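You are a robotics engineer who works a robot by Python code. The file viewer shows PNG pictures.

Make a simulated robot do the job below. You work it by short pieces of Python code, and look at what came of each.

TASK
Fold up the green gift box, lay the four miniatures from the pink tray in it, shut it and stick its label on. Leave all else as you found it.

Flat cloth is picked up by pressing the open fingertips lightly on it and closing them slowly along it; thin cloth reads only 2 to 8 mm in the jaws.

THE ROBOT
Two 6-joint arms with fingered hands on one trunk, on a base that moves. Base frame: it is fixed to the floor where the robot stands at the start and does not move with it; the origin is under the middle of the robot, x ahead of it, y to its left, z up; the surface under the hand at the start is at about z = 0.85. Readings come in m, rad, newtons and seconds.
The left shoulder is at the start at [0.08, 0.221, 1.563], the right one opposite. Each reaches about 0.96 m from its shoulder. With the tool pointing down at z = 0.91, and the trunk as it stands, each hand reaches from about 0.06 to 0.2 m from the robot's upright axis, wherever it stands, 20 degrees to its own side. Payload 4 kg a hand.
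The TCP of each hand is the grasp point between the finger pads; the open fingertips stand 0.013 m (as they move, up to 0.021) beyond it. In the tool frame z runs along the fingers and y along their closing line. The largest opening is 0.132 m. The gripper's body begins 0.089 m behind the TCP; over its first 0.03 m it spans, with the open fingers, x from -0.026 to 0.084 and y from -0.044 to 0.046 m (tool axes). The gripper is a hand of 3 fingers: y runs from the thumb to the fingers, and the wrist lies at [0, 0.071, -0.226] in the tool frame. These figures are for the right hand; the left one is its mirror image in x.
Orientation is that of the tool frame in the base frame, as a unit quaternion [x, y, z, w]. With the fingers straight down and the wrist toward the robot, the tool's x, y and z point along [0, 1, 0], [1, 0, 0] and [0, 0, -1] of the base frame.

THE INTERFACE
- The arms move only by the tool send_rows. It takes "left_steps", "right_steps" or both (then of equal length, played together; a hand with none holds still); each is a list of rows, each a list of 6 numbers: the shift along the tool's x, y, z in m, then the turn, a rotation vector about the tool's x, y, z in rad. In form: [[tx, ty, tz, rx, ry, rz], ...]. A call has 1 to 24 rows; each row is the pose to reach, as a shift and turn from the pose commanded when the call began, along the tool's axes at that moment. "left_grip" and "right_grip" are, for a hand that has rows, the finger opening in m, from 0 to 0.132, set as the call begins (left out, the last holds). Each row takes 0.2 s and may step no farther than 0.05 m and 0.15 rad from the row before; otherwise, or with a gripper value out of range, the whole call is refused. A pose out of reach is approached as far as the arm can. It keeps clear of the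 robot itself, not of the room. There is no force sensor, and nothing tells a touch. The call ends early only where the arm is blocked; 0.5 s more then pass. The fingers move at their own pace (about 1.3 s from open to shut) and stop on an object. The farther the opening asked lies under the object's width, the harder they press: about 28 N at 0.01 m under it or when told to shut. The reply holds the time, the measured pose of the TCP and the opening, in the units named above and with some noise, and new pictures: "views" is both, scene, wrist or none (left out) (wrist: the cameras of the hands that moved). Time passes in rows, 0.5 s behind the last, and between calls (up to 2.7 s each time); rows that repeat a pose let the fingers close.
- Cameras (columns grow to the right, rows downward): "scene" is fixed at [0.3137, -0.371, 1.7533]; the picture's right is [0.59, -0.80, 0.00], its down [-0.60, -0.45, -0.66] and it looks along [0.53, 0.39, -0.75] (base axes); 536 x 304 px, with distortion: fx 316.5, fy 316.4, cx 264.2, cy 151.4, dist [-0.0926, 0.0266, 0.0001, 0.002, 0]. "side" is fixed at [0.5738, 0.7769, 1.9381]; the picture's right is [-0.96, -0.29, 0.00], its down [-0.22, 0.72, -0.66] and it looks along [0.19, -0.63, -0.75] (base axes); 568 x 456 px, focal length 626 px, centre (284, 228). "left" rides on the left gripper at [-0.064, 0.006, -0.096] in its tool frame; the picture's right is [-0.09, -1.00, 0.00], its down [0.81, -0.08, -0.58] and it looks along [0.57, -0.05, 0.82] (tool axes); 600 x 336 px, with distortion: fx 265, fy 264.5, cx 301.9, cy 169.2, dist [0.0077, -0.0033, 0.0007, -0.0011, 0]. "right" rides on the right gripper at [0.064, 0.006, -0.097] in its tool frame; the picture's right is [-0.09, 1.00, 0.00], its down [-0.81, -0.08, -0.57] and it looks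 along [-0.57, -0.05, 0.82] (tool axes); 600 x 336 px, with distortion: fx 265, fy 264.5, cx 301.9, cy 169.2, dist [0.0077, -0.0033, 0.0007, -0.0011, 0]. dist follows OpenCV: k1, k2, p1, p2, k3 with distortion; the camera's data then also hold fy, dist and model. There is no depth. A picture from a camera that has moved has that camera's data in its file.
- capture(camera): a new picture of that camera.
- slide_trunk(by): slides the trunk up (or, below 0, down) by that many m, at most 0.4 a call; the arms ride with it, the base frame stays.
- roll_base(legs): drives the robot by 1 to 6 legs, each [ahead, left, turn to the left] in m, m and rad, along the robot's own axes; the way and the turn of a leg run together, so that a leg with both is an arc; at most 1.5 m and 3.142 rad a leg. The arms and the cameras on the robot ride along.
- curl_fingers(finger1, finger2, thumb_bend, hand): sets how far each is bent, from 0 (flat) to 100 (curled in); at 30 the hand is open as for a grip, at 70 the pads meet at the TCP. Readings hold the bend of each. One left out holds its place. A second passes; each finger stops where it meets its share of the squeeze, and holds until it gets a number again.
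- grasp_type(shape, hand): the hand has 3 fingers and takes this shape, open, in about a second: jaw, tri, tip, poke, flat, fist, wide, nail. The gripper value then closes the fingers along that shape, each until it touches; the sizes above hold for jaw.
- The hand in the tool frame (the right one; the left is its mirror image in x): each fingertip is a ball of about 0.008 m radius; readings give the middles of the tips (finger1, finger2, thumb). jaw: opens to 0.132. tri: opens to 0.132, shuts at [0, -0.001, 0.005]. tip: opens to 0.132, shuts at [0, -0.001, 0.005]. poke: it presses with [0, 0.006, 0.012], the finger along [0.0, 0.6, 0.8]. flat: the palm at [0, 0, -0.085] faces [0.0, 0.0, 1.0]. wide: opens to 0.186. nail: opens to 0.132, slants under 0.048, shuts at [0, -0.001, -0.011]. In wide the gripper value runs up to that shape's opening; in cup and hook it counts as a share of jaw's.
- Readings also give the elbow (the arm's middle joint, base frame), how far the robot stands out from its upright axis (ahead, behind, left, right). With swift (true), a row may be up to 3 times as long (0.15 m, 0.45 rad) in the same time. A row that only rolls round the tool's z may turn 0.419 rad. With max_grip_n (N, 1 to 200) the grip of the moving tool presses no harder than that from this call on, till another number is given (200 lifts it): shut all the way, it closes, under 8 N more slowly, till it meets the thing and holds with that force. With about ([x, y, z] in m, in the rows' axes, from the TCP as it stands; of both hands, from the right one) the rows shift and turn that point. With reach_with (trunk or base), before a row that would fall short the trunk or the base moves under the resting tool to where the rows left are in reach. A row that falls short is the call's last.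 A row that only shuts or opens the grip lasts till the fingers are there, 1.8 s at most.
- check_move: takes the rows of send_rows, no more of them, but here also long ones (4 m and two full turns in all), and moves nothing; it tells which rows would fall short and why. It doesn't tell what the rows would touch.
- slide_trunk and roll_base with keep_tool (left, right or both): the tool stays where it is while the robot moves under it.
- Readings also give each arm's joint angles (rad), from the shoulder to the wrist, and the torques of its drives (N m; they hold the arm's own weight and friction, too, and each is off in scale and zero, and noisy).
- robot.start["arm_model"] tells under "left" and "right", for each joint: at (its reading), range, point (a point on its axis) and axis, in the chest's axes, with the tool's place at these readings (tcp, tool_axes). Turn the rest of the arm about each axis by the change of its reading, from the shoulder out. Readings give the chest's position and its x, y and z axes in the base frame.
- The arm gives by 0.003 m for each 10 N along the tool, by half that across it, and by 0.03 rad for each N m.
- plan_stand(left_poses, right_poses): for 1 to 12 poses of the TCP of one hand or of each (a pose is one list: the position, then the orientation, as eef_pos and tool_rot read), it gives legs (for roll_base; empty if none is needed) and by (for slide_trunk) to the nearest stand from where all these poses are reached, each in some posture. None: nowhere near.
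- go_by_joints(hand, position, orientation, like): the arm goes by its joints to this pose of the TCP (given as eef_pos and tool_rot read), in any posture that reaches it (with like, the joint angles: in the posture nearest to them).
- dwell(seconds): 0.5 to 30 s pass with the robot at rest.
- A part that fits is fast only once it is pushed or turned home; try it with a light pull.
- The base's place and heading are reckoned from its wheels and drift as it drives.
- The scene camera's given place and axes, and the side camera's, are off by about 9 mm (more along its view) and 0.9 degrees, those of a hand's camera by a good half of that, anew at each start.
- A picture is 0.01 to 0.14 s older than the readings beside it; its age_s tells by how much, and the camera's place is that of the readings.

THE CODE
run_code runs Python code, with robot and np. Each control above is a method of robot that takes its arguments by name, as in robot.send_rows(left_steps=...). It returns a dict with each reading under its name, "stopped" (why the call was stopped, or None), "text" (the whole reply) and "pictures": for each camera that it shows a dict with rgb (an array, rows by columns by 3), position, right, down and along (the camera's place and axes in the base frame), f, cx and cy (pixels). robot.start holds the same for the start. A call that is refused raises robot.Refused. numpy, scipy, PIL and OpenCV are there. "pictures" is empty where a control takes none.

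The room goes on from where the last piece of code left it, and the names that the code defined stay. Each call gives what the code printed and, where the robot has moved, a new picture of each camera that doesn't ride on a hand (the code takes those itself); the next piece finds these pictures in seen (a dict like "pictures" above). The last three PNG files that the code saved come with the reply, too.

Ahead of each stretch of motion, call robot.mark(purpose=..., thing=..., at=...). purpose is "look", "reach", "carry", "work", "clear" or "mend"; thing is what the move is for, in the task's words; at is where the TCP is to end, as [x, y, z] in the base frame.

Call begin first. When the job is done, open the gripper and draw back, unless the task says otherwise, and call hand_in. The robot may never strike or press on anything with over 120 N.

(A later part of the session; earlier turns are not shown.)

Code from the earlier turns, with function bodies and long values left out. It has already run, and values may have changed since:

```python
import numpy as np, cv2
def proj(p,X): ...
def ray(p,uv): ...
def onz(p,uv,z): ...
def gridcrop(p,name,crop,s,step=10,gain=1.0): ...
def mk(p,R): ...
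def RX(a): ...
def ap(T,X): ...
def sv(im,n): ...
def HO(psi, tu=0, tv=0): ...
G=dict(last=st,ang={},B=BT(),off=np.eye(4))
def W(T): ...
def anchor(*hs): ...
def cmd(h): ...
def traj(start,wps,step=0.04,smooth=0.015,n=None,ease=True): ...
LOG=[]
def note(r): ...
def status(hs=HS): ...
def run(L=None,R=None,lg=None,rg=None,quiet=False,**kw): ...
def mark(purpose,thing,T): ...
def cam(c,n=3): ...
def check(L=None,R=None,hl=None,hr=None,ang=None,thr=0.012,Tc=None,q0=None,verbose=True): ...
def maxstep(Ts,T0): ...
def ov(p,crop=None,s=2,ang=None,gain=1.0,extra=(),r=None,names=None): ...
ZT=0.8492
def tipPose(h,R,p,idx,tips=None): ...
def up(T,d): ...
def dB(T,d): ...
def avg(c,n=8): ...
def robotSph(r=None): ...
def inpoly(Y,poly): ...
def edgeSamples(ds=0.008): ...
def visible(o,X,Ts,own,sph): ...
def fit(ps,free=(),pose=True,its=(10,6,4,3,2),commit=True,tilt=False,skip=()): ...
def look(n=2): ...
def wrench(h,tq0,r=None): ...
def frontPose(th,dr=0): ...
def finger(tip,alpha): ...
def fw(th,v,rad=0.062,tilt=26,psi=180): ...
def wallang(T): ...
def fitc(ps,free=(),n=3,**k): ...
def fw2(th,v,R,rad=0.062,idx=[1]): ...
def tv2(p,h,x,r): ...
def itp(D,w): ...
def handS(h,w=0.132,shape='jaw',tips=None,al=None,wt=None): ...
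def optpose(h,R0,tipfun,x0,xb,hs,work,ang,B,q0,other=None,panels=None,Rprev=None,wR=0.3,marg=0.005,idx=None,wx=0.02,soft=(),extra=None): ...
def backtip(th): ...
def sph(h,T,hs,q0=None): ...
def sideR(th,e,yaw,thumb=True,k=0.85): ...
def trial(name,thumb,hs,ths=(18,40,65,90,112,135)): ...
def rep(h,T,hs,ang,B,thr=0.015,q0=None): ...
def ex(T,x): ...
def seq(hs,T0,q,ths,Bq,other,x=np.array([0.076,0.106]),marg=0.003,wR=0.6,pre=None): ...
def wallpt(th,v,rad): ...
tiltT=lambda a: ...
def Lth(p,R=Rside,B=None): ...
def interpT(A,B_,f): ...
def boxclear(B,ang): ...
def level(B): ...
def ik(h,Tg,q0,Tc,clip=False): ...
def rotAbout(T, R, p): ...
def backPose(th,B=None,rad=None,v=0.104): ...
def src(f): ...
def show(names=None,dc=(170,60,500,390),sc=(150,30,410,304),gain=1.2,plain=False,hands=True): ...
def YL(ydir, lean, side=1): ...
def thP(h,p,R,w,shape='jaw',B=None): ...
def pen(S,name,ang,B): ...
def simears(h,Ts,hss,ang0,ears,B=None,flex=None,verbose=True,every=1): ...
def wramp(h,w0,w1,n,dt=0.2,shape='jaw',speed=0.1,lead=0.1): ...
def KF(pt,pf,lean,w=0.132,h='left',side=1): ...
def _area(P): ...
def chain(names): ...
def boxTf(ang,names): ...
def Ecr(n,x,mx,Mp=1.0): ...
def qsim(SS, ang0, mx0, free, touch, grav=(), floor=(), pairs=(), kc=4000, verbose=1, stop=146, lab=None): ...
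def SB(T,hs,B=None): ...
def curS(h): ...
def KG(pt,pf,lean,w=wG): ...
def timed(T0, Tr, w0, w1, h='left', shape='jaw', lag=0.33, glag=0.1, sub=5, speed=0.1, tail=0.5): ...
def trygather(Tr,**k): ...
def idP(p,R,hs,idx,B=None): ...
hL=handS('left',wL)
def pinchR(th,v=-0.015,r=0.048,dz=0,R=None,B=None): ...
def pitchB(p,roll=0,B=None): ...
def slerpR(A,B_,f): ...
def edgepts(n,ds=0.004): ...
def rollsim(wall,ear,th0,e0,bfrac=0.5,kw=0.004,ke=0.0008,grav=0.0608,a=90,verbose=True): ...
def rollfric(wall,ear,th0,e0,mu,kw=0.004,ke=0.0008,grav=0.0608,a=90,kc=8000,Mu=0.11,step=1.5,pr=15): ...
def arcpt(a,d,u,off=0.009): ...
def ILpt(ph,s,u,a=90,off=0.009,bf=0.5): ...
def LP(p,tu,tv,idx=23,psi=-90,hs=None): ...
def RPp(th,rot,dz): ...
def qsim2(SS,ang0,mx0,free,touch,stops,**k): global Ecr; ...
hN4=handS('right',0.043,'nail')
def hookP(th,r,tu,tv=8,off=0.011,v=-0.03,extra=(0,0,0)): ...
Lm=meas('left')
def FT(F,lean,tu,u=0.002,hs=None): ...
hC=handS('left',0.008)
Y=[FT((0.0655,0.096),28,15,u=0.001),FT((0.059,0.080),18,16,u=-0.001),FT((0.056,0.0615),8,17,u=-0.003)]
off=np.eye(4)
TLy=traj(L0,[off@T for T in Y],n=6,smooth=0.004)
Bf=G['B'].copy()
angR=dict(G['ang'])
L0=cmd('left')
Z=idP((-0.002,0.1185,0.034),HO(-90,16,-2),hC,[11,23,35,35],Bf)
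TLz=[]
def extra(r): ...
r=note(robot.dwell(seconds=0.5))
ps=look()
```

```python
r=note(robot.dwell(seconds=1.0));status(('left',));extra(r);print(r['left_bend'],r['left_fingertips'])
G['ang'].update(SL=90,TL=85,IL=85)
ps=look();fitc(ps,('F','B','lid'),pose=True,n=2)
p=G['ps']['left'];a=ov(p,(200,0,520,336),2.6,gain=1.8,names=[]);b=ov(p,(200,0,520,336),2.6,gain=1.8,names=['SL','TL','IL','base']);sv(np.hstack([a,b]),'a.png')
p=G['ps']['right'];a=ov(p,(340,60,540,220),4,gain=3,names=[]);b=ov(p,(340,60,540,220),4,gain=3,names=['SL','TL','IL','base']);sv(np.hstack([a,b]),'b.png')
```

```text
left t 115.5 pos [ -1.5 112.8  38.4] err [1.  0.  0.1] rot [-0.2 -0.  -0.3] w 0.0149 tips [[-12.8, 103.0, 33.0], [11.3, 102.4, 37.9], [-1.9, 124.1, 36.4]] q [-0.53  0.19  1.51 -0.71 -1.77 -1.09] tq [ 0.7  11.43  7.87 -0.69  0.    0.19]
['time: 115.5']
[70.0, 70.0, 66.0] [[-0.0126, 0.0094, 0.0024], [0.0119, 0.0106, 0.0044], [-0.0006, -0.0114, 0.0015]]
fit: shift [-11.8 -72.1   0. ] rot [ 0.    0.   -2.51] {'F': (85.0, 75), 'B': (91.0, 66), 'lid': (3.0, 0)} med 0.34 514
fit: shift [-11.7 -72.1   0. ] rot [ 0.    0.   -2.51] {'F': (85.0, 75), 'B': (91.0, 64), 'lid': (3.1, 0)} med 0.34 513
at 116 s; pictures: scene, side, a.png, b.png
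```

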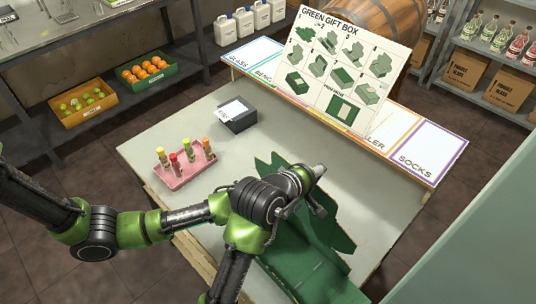

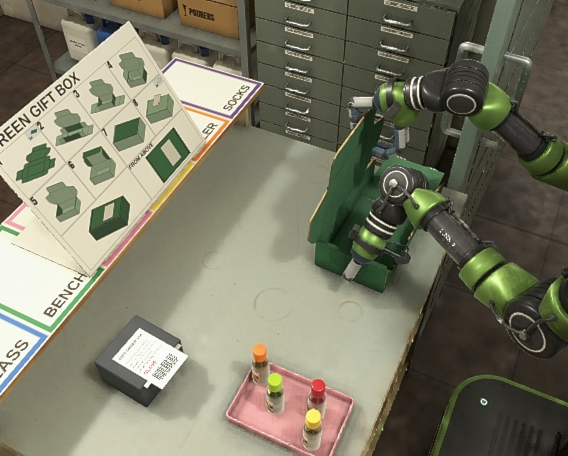

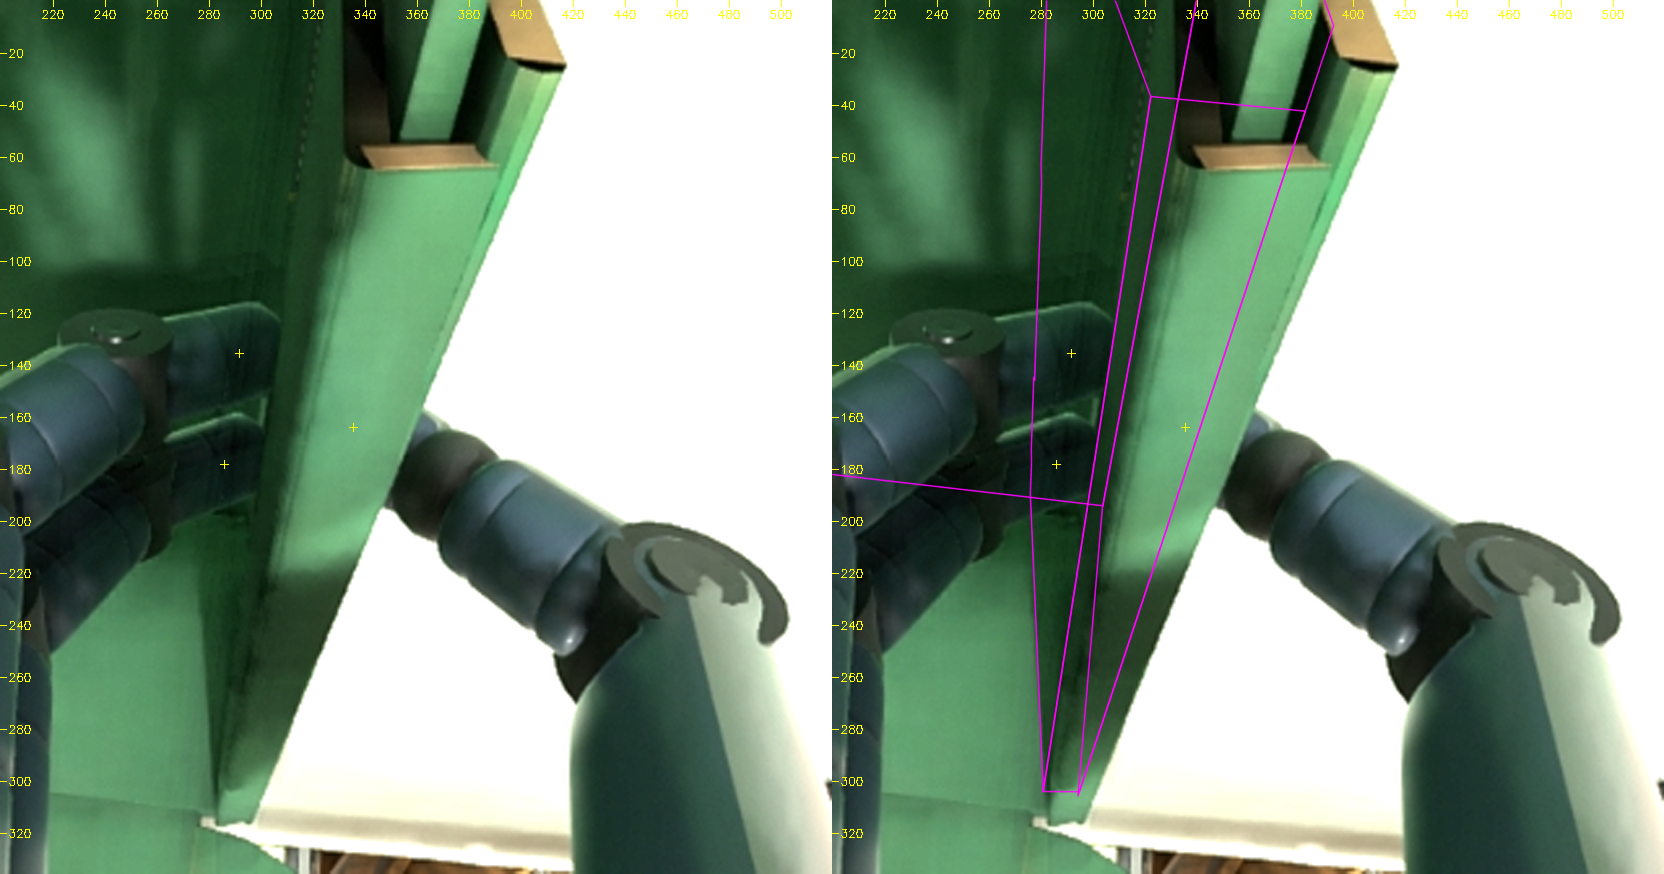

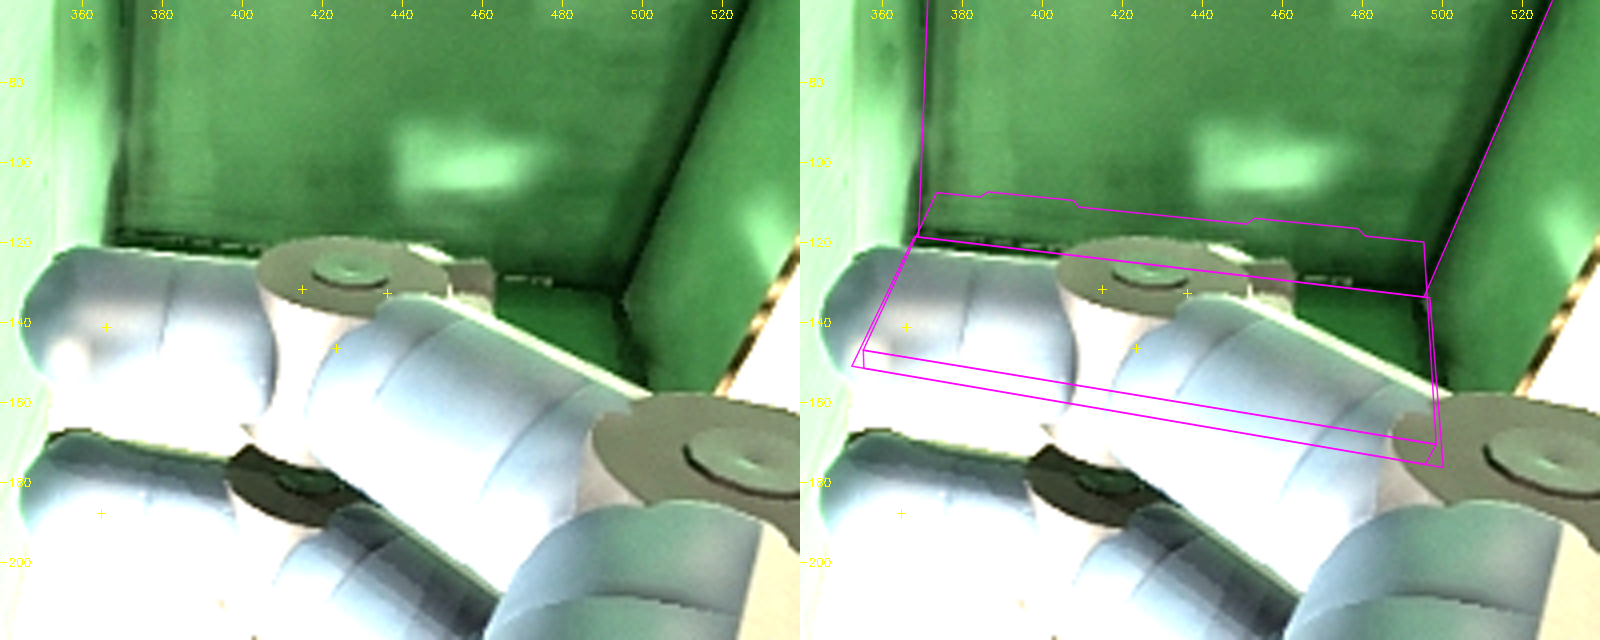

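```python
G['ang'].update(SL=88,TL=88,IL=94,eFL=89,eBL=89);G['B']=G['B']@mk([0,0,0.003],RX(1.0))
fitc(ps,('F','B','lid','SL','SR'),pose=True,tilt=True,n=4)
p=G['ps']['left'];a=ov(p,(200,0,520,336),2.6,gain=1.8,names=['SL','TL','IL','base','B','lid','eFL']);b=ov(G['ps']['side'],(290,200,430,310),6,gain=1.6);sv(np.hstack([a[:660],b[:660]]),'a.png');sv(a,'b.png')
print(np.round(ap(G['B'],[[-0.0785,0.122,0],[0.0785,0.122,0],[-0.0785,-0.122,0],[0.0785,-0.122,0]])[:,2]-ZT,4))
```

```text
fit: shift [-11.6 -69.9   2.7] rot [ 0.58 -0.94 -2.58] {'F': (86.2, 76), 'B': (90.7, 64), 'lid': (2.5, 0), 'SL': (89.5, 35), 'SR': (2.4, 2)} med 0.3 529
fit: shift [-11.6 -69.8   2.7] rot [ 0.6  -0.93 -2.58] {'F': (86.3, 76), 'B': (90.7, 64), 'lid': (2.6, 0), 'SL': (89.5, 35), 'SR': (2.5, 2)} med 0.28 531
fit: shift [-11.5 -69.8   2.8] rot [ 0.58 -0.87 -2.59] {'F': (86.2, 76), 'B': (90.8, 64), 'lid': (2.5, 0), 'SL': (89.6, 35), 'SR': (2.5, 2)} med 0.28 530
fit: shift [-11.5 -69.9   2.8] rot [ 0.59 -0.88 -2.58] {'F': (86.2, 76), 'B': (90.8, 64), 'lid': (2.5, 0), 'SL': (89.5, 35), 'SR': (2.4, 2)} med 0.28 531
[0.0029 0.0052 0.0003 0.0026]
at 116 s; pictures: a.png, b.png
```

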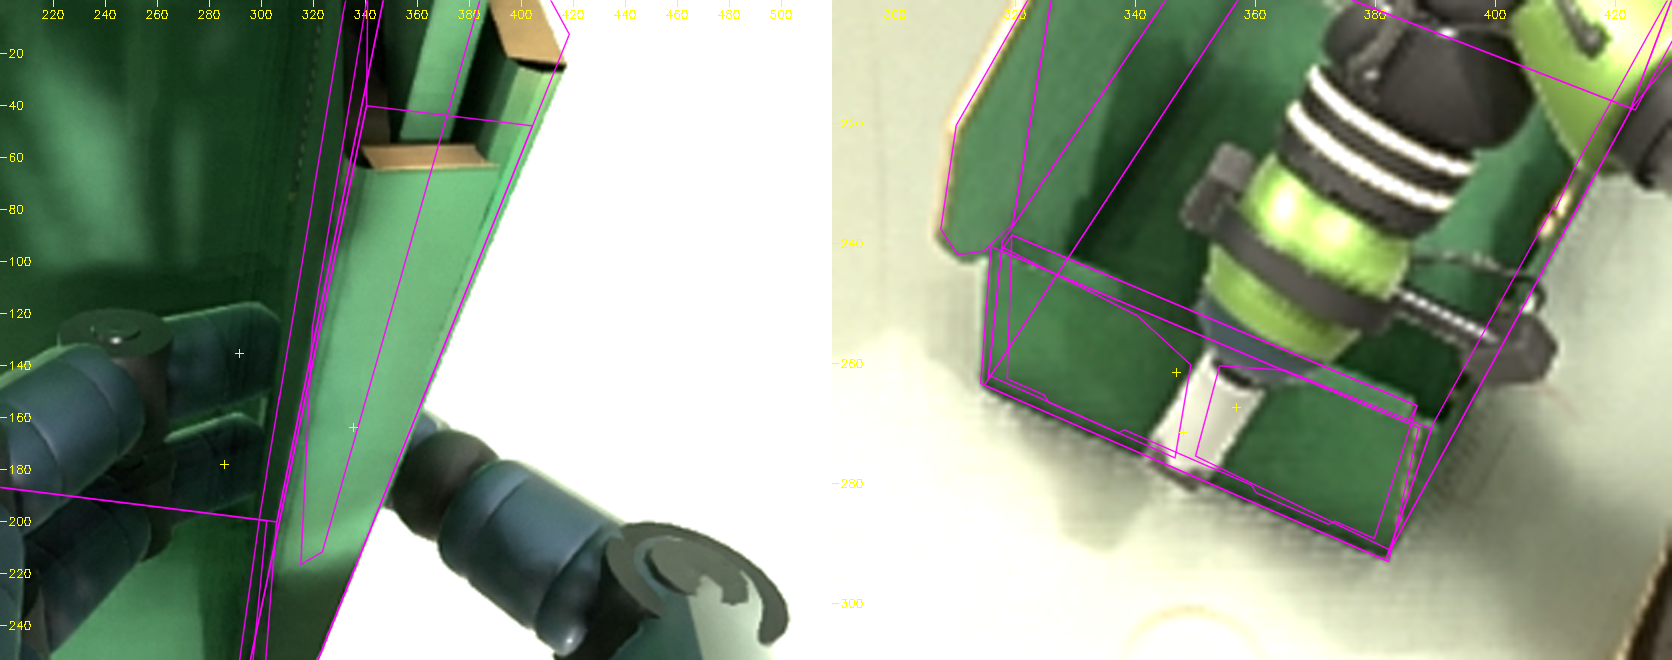

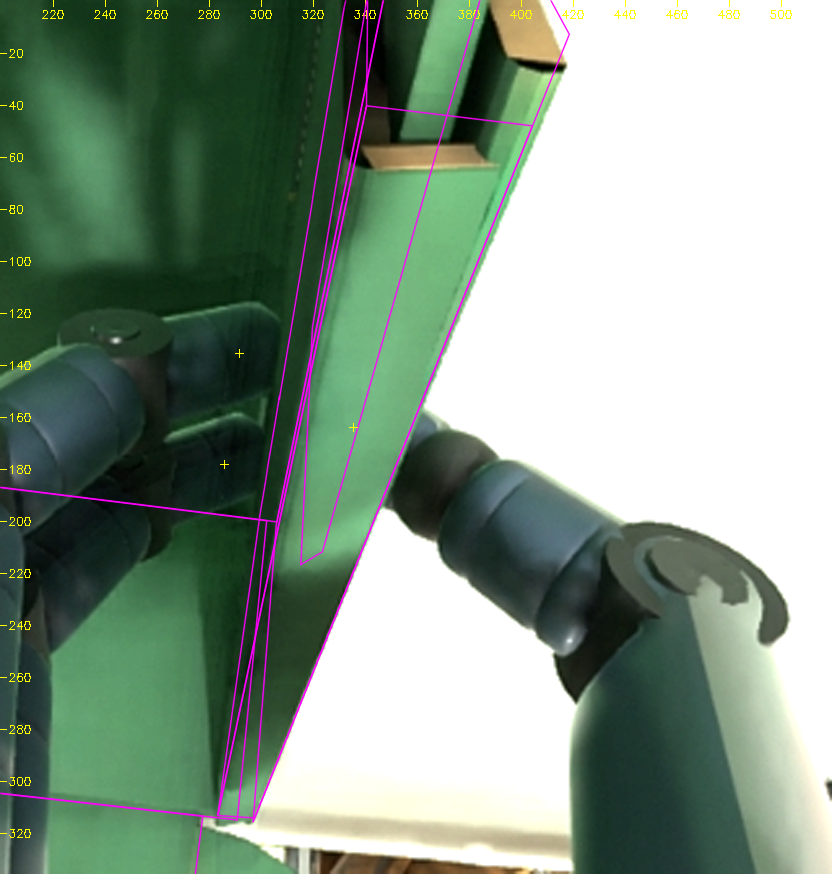

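```python
Bl=level(G['B']);L0=cmd('left');Lp=up(L0,-0.011)
mark('work','left inner wall of the green gift box',Lp)
r=run(L=[up(L0,-0.005),up(L0,-0.009),Lp]);extra(r);print(r['left_bend'],r['left_fingertips'],[k for k in r if k not in G['last'] or k not in LOG[0]])
G['B']=Bl;ps=look();fitc(ps,('F','B','lid','SL'),pose=True,tilt=True,n=3)
print(np.round(ap(G['B'],[[-0.0785,0.122,0],[0.0785,0.122,0],[-0.0785,-0.122,0],[0.0785,-0.122,0]])[:,2]-ZT,4))
p=G['ps']['left'];a=ov(p,(200,0,520,336),2.6,gain=1.8,names=[]);b=ov(p,(200,0,520,336),2.6,gain=1.8,names=['SL','TL','IL','base']);sv(np.hstack([a,b]),'a.png')
p=G['ps']['right'];a=ov(p,(340,60,540,220),4,gain=3,names=[]);b=ov(p,(340,60,540,220),4,gain=3,names=['SL','TL','IL','base']);sv(np.hstack([a,b]),'b.png')
```

```text
left t 116.6 pos [ -1.8 118.1  30. ] err [0.3 0.6 6.6] rot [-0.3 -0.3 -0.1] w 0.0146 tips [[-13.2, 108.2, 24.9], [10.6, 109.4, 29.8], [-2.2, 129.4, 27.9]] q [-0.53  0.19  1.49 -0.71 -1.76 -1.07] tq [-0.09  6.65  2.93  0.8  -0.06 -0.1 ]
['time: 116.6']
[71.0, 70.0, 66.0] [[-0.0126, 0.0094, 0.0024], [0.0117, 0.0089, 0.0039], [-0.0006, -0.0114, 0.0015]] ["left joints allow a turn about the tool's z of", 'pictures']
fit: shift [-10.9 -71.2  -0.1] rot [-0.05 -0.77 -2.69] {'F': (86.2, 79), 'B': (90.9, 63), 'lid': (2.8, 0), 'SL': (88.6, 35)} med 0.3 528
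fit: shift [-10.9 -71.   -0.1] rot [-0.04 -0.78 -2.69] {'F': (86.2, 79), 'B': (91.0, 63), 'lid': (2.8, 0), 'SL': (88.7, 35)} med 0.31 529
fit: shift [-10.9 -71.1  -0.1] rot [-0.04 -0.78 -2.69] {'F': (86.2, 78), 'B': (90.9, 64), 'lid': (2.8, 0), 'SL': (88.6, 35)} med 0.31 528
[-0.0012  0.0009 -0.0011  0.001 ]
at 117 s; pictures: scene, side, a.png, b.png
```

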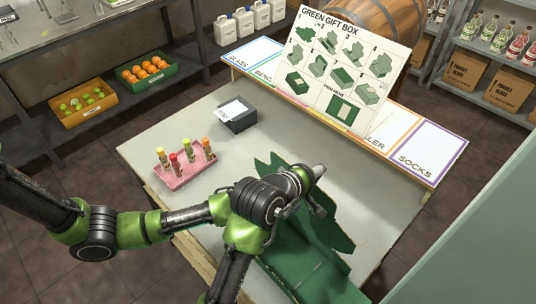

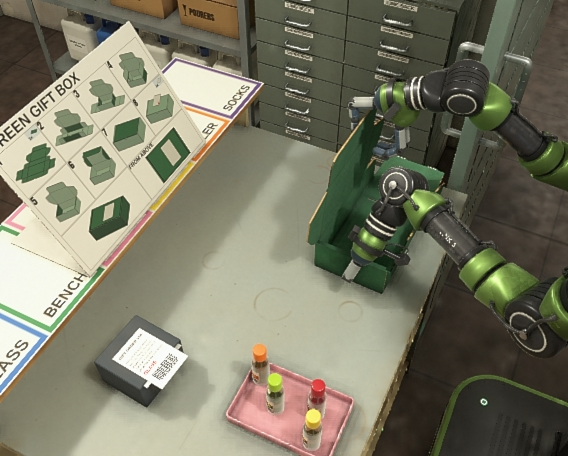

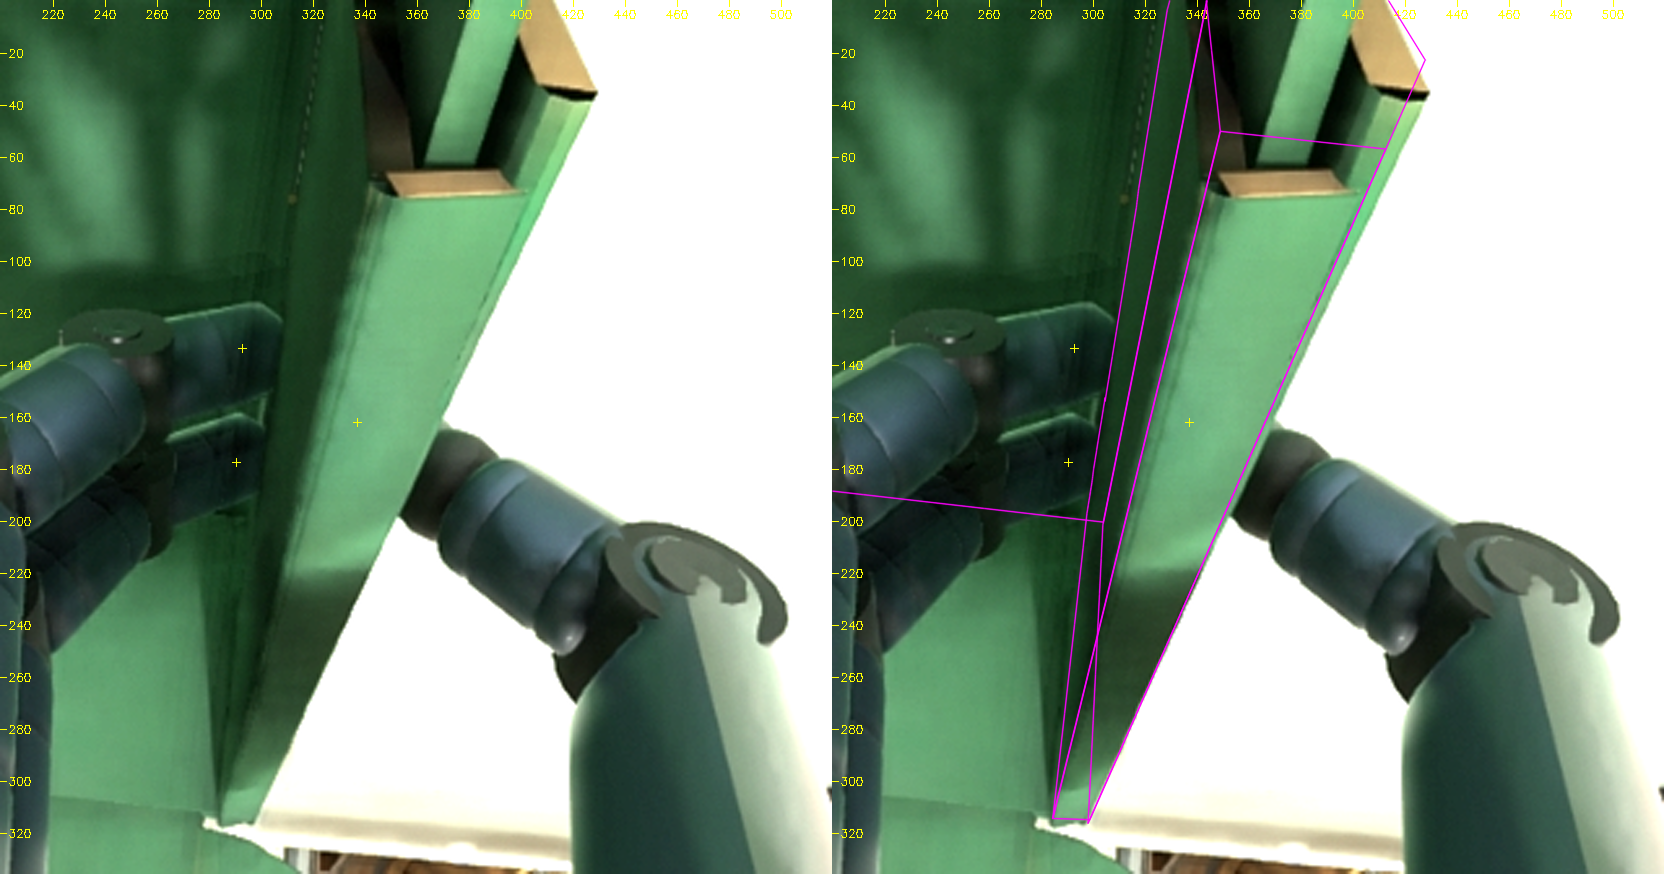

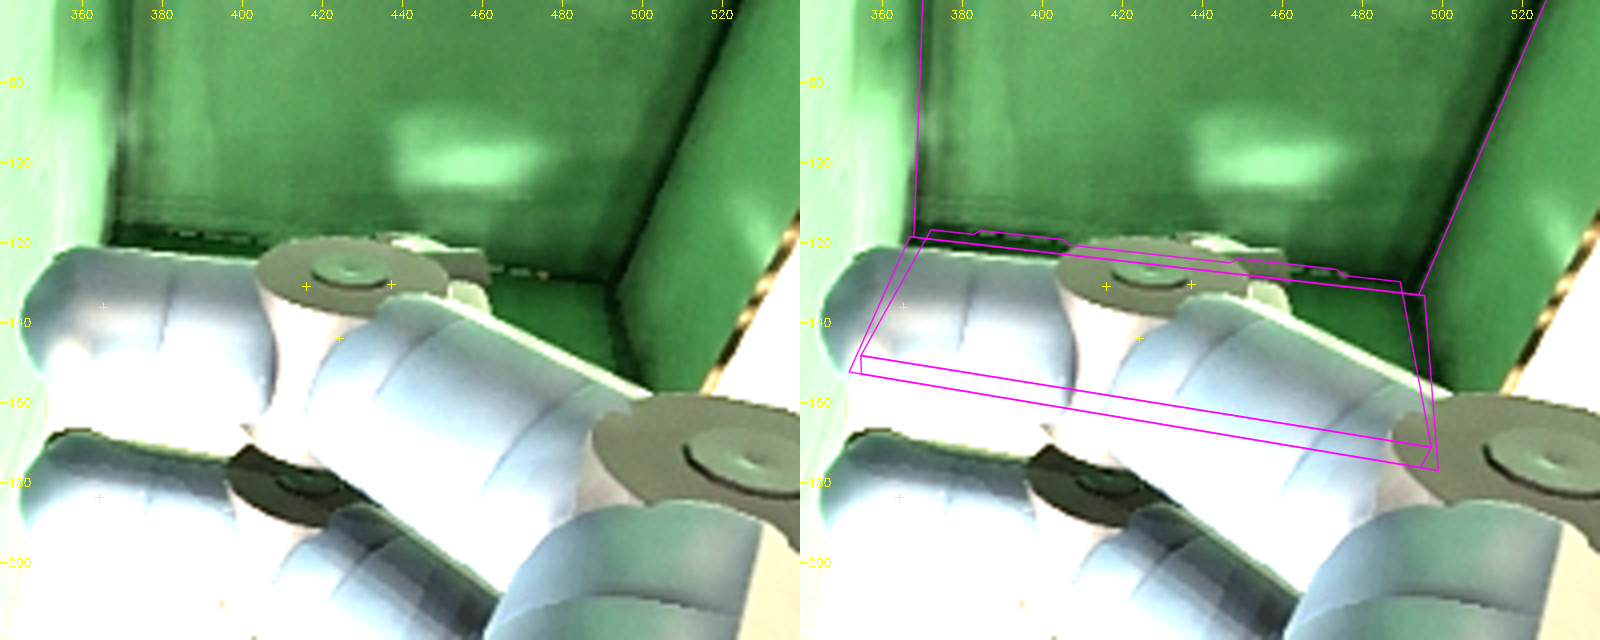

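```python
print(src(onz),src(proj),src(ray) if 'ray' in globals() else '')
p=cam('left',4)
def onu(p,c,r,u,B=None,ax=0):
    B=G['B'] if B is None else B;o=ap(np.linalg.inv(B),p['position']);X=ap(np.linalg.inv(B),onz(p,(c,r),ZT) if True else 0);d=X-o;return o+d*(u-o[ax])/d[ax]
im=gridcrop(p,'c.png',(290,10,440,130),9,step=10,gain=1.8)
```

```text
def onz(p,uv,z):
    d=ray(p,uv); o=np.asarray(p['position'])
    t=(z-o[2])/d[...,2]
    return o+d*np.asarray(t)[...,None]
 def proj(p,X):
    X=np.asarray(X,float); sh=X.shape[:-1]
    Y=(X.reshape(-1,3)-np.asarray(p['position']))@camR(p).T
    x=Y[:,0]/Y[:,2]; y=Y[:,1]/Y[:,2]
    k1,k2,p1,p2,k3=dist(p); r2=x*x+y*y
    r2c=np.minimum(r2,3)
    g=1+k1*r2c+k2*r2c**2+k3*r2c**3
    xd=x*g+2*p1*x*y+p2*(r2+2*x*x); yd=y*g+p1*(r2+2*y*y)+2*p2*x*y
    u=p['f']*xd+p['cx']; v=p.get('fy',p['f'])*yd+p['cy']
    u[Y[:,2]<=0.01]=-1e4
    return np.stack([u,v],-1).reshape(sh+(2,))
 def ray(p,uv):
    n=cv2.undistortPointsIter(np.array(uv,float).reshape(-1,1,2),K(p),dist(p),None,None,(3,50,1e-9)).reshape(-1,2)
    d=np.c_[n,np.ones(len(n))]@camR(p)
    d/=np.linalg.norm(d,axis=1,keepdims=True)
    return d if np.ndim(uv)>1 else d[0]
at 117 s; pictures: c.png
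```

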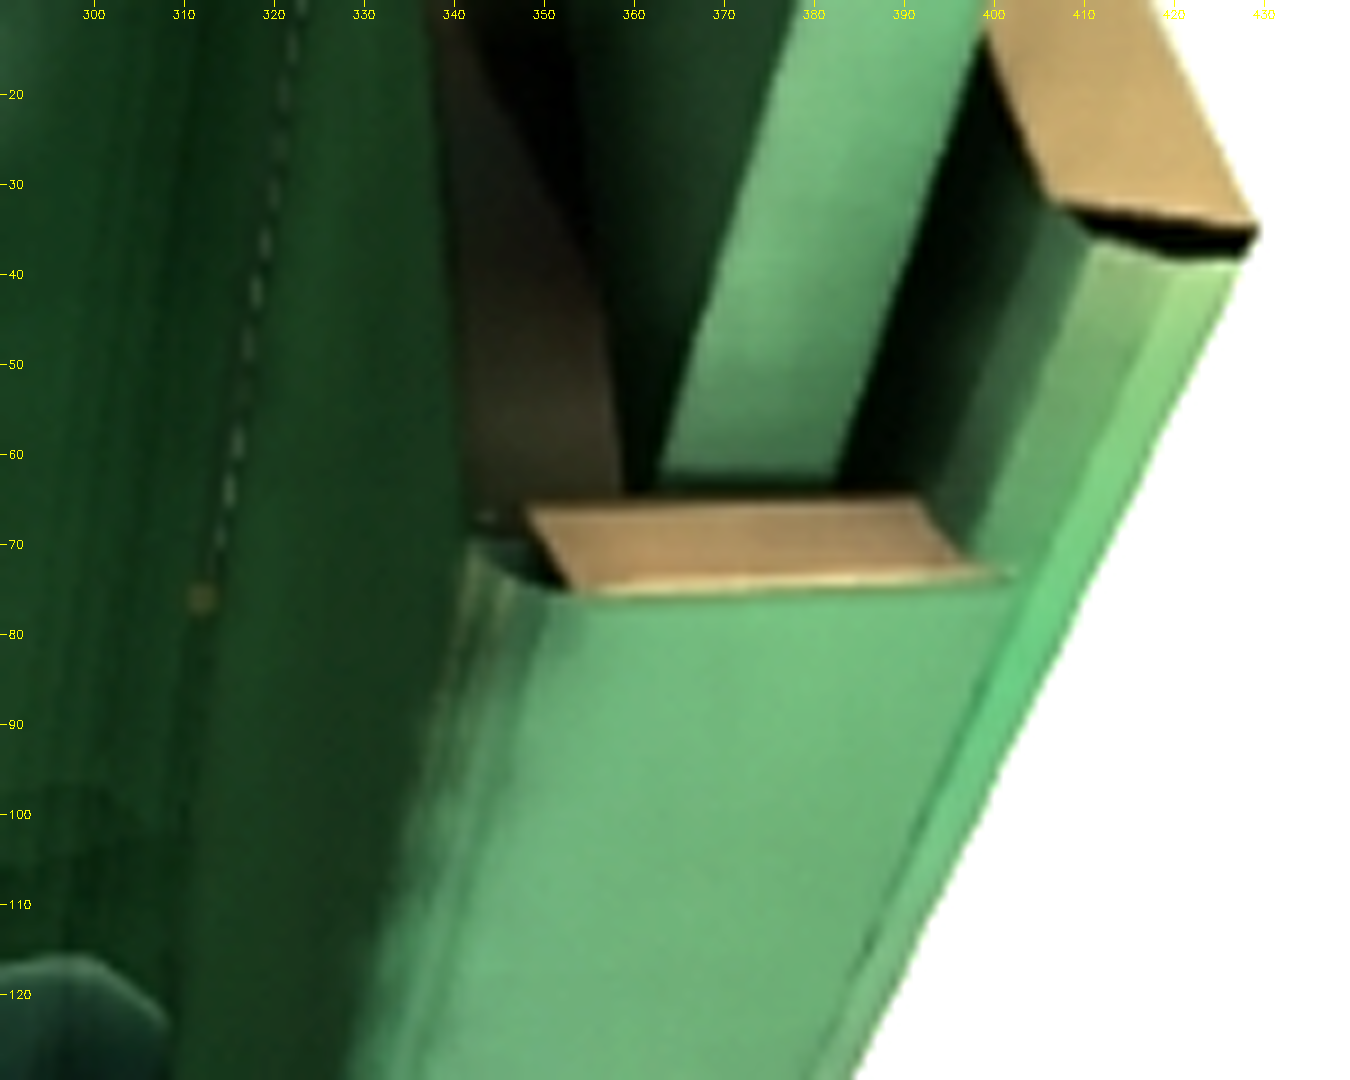

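```python
def onp(p,c,r,val,ax=0,B=None):
    B=G['B'] if B is None else B;o=ap(np.linalg.inv(B),p['position']);d=B[:3,:3].T@ray(p,(c,r));return o+d*(val-o[ax])/d[ax]
print('cam',np.round(ap(np.linalg.inv(G['B']),p['position'])*1000,1))
for nm,c,r,u in[('strip top in',353,76,-0.076),('strip top out',402,73.5,-0.076),('strip bot in',348,65.5,-0.076),('strip bot out',391.5,64.5,-0.076),('SL top in',406.5,32,-0.08),('SL top out',429.5,35,-0.08),('IL top in',341.5,67,-0.076),('IL top out',359,66,-0.076),('IL edge in',337,10,-0.075)]:
    print(nm,np.round(onp(p,c,r,u)*1000,1))
for c,r in[(312,76),(315,64),(318,42),(322,13)]: print('floor',np.round(onp(p,c,r,0.002,2)*1000,1))
```

```text
cam [-91.  110.9 111.5]
strip top in [-76.  116.2  85.3]
strip top out [-76.  121.9  83.4]
strip bot in [-76.  115.7  83.2]
strip bot out [-76.  120.9  81.6]
SL top in [-80.  120.9  82.4]
SL top out [-80.  123.3  82.3]
IL top in [-76.  114.9  83.7]
IL top out [-76. 117.  83.]
IL edge in [-75.  114.9  64.4]
floor [-25.7 114.6   2. ]
floor [-31.6 115.1   2. ]
floor [-41.2 115.    2. ]
floor [-52.1 114.9   2. ]
at 117 s; pictures: none, as the robot has not moved
```

```python
Lp=cmd('left')
r=run(L=[Lp,up(Lp,-0.001),up(Lp,-0.002)],max_grip_n=7);extra(r);print(r['left_bend'],r['left_fingertips'])
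ps=look();fitc(ps,('F','B','lid','SL'),pose=True,tilt=True,n=2)
p=cam('left',4);gridcrop(p,'c.png',(280,0,470,160),7,step=10,gain=1.8);sv(ov(p,s=2,gain=1.8,names=[]),'a.png')
```

```text
left t 117.9 pos [ -2.2 117.5  28.4] err [ 0.8 -1.   2.8] rot [-0.2 -0.3 -0.1] w 0.0135 tips [[-13.5, 107.6, 23.0], [10.0, 108.3, 27.9], [-2.3, 130.2, 24.9]] q [-0.54  0.19  1.48 -0.71 -1.75 -1.06] tq [ 0.15  7.89  4.87  0.07 -0.13 -0.01]
['time: 117.9']
[70.0, 70.0, 66.0] [[-0.0126, 0.0094, 0.0024], [0.0114, 0.0094, 0.004], [-0.0006, -0.0128, 0.0029]]
fit: shift [-10.7 -71.2   0.9] rot [-0.07 -0.61 -2.77] {'F': (86.2, 75), 'B': (91.0, 65), 'lid': (3.0, 0), 'SL': (87.7, 35)} med 0.29 529
fit: shift [-10.8 -71.2   0.9] rot [-0.09 -0.6  -2.78] {'F': (86.2, 74), 'B': (91.0, 64), 'lid': (3.1, 0), 'SL': (87.7, 35)} med 0.29 529
at 118 s; pictures: scene, side, c.png, a.png
```

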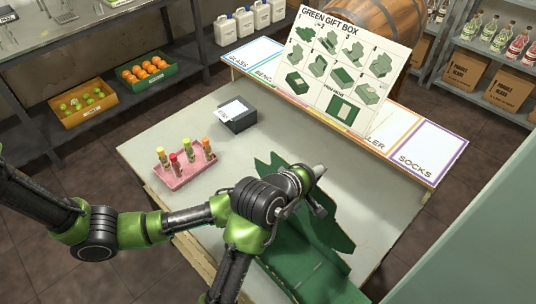

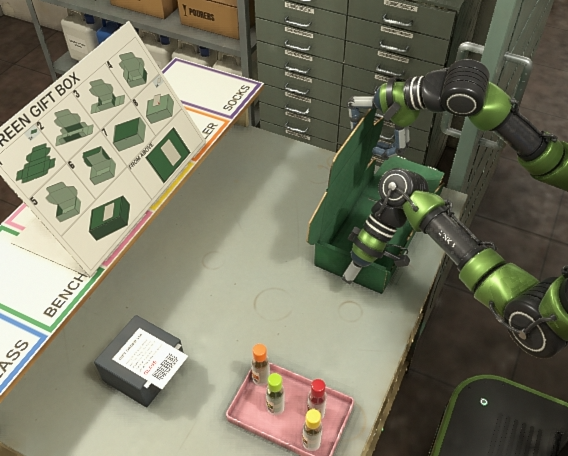

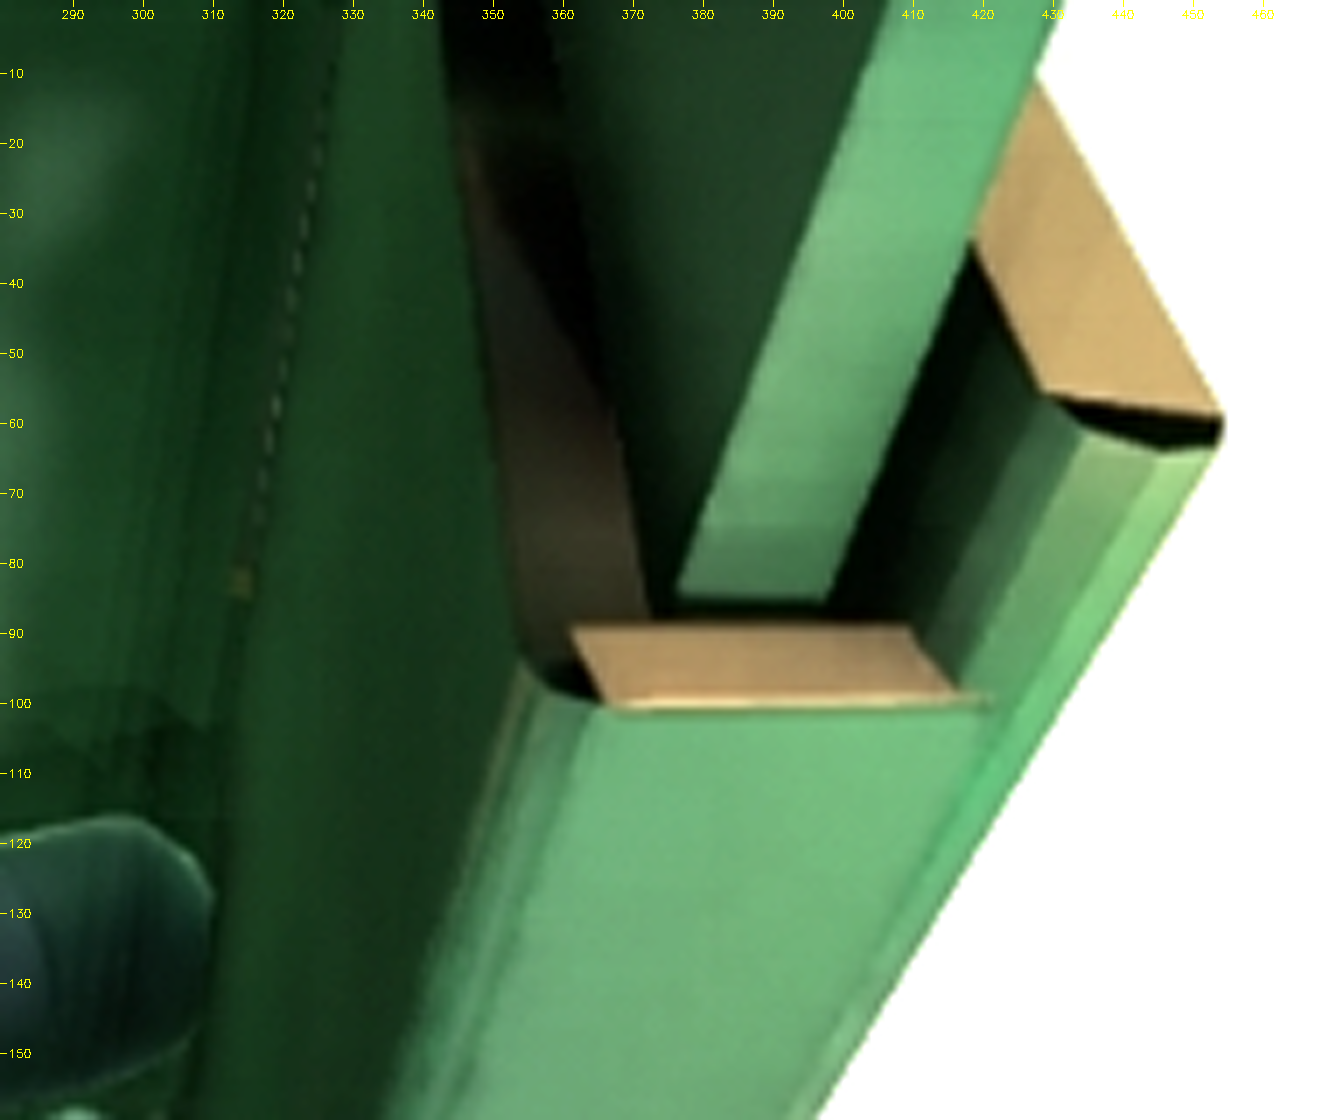

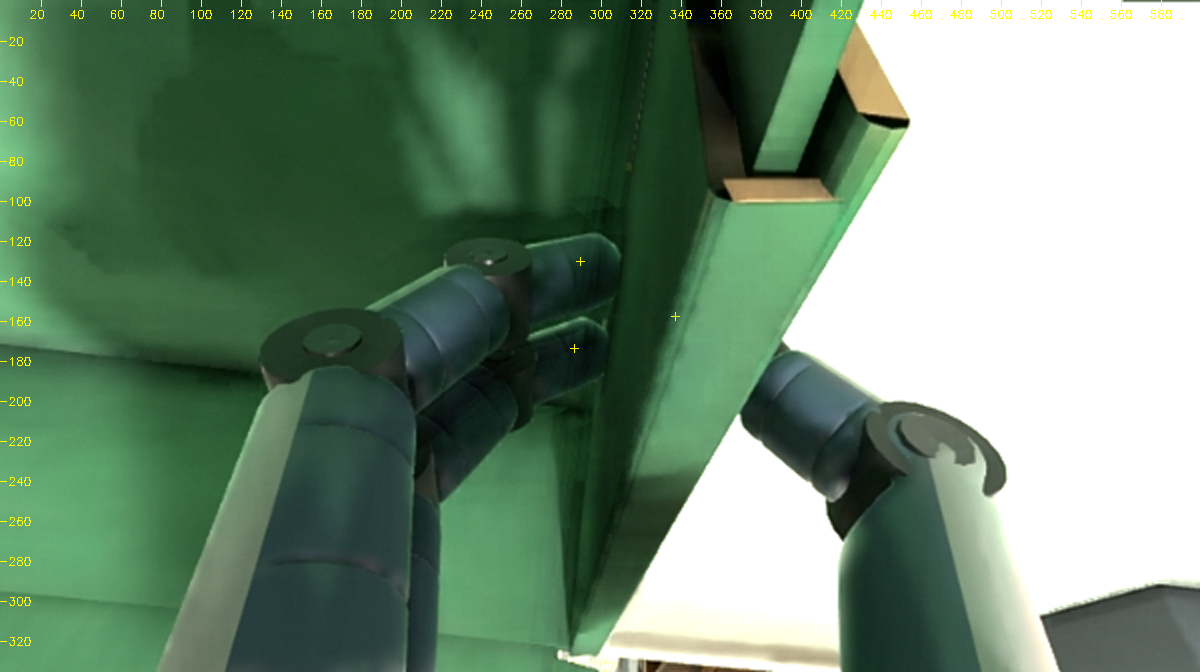

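```python
def stripang(p,a,b,u=-0.076):
    A=onp(p,*a,u);B_=onp(p,*b,u);d=B_-A;print(np.round(A*1000,1),np.round(B_*1000,1),'slant',round(np.degrees(np.arctan2(-d[2],abs(d[1]))),1))
stripang(p,(366.5,101.3),(421,100.3));stripang(p,(361,88.7),(409.3,88.7));stripang(p,(428.3,55.3),(454.3,58.7),-0.08)
print('IL side edge',np.round(onp(p,353.5,93,-0.076)*1000,1),np.round(onp(p,342.5,0,-0.0745)*1000,1))
gridcrop(p,'c.png',(270,0,350,230),5,step=10,gain=4.5)
pr=cam('right',4);gridcrop(pr,'a.png',(355,100,510,150),10,step=10,gain=3.5)
```

```text
[-76.  116.8  84.9] [-76.  122.1  83.6] slant 13.7
[-76.  116.4  83. ] [-76.  121.3  81.9] slant 12.8
[-80.  121.1  83. ] [-80.  123.3  83. ] slant 0.9
IL side edge [-76.  115.6  83.9] [-74.5 115.7  55.2]
at 118 s; pictures: c.png, a.png
```

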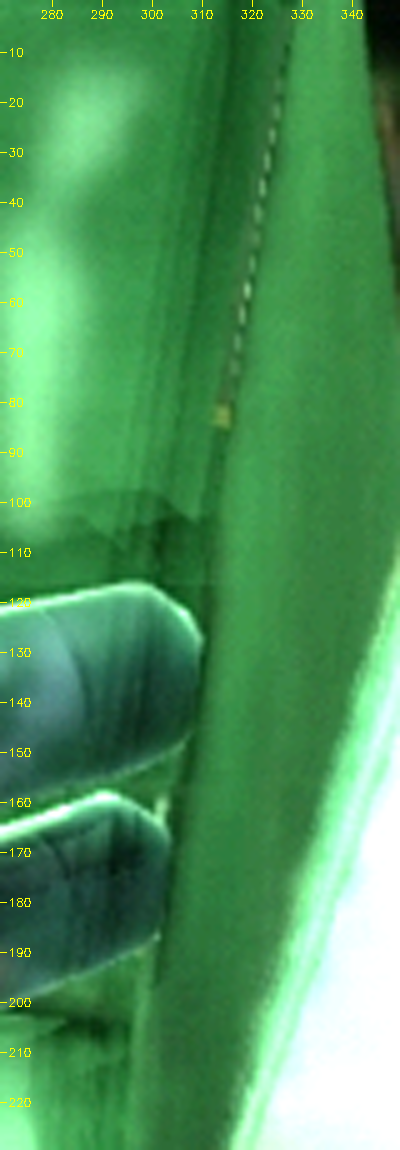

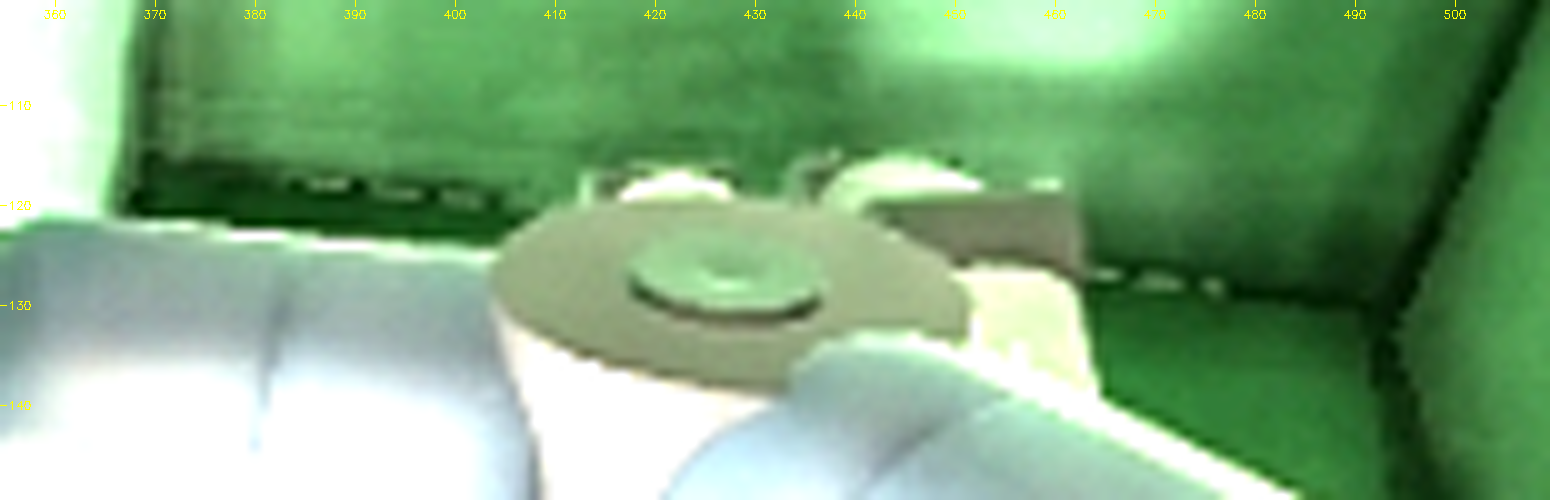

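```python
anchor('left');L0=cmd('left')
mark('work','left inner wall of the green gift box',L0)
r=run(L=[L0],lg=0.026,max_grip_n=200);extra(r);print(r['left_bend'],r['left_fingertips'])
G['B']=level(G['B']);ps=look();fitc(ps,('F','B','lid','SL'),pose=True,tilt=True,n=3)
p=cam('left',4);sv(ov(p,s=2,gain=1.8,names=[]),'b.png');show(hands=False,gain=1.4)
```

```text
left t 119.2 pos [ -4.6 118.8  25. ] err [-1.9  1.2 -2.5] rot [ 0.   0.1 -0.1] w 0.0242 tips [[-14.2, 98.1, 18.1], [8.0, 98.7, 24.3], [-3.7, 139.9, 20.3]] q [-0.54  0.19  1.47 -0.71 -1.75 -1.06] tq [ 0.5  11.47  7.57 -0.59 -0.05  0.12]
['time: 119.2']
[63.0, 63.0, 63.0] [[-0.0117, 0.0202, 0.0047], [0.0114, 0.0203, 0.0046], [0.0002, -0.0212, 0.0041]]
fit: shift [-10.9 -71.8   1.1] rot [-0.22 -0.61 -2.86] {'F': (86.2, 77), 'B': (91.0, 66), 'lid': (3.1, 0), 'SL': (87.8, 35)} med 0.31 544
fit: shift [-10.9 -71.9   1.1] rot [-0.22 -0.62 -2.86] {'F': (86.3, 78), 'B': (91.0, 66), 'lid': (3.1, 0), 'SL': (87.7, 35)} med 0.3 543
fit: shift [-10.9 -71.9   1.1] rot [-0.21 -0.61 -2.84] {'F': (86.3, 78), 'B': (91.0, 66), 'lid': (3.0, 0), 'SL': (87.7, 35)} med 0.32 544
at 119 s; pictures: scene, side, b.png, a.png
```

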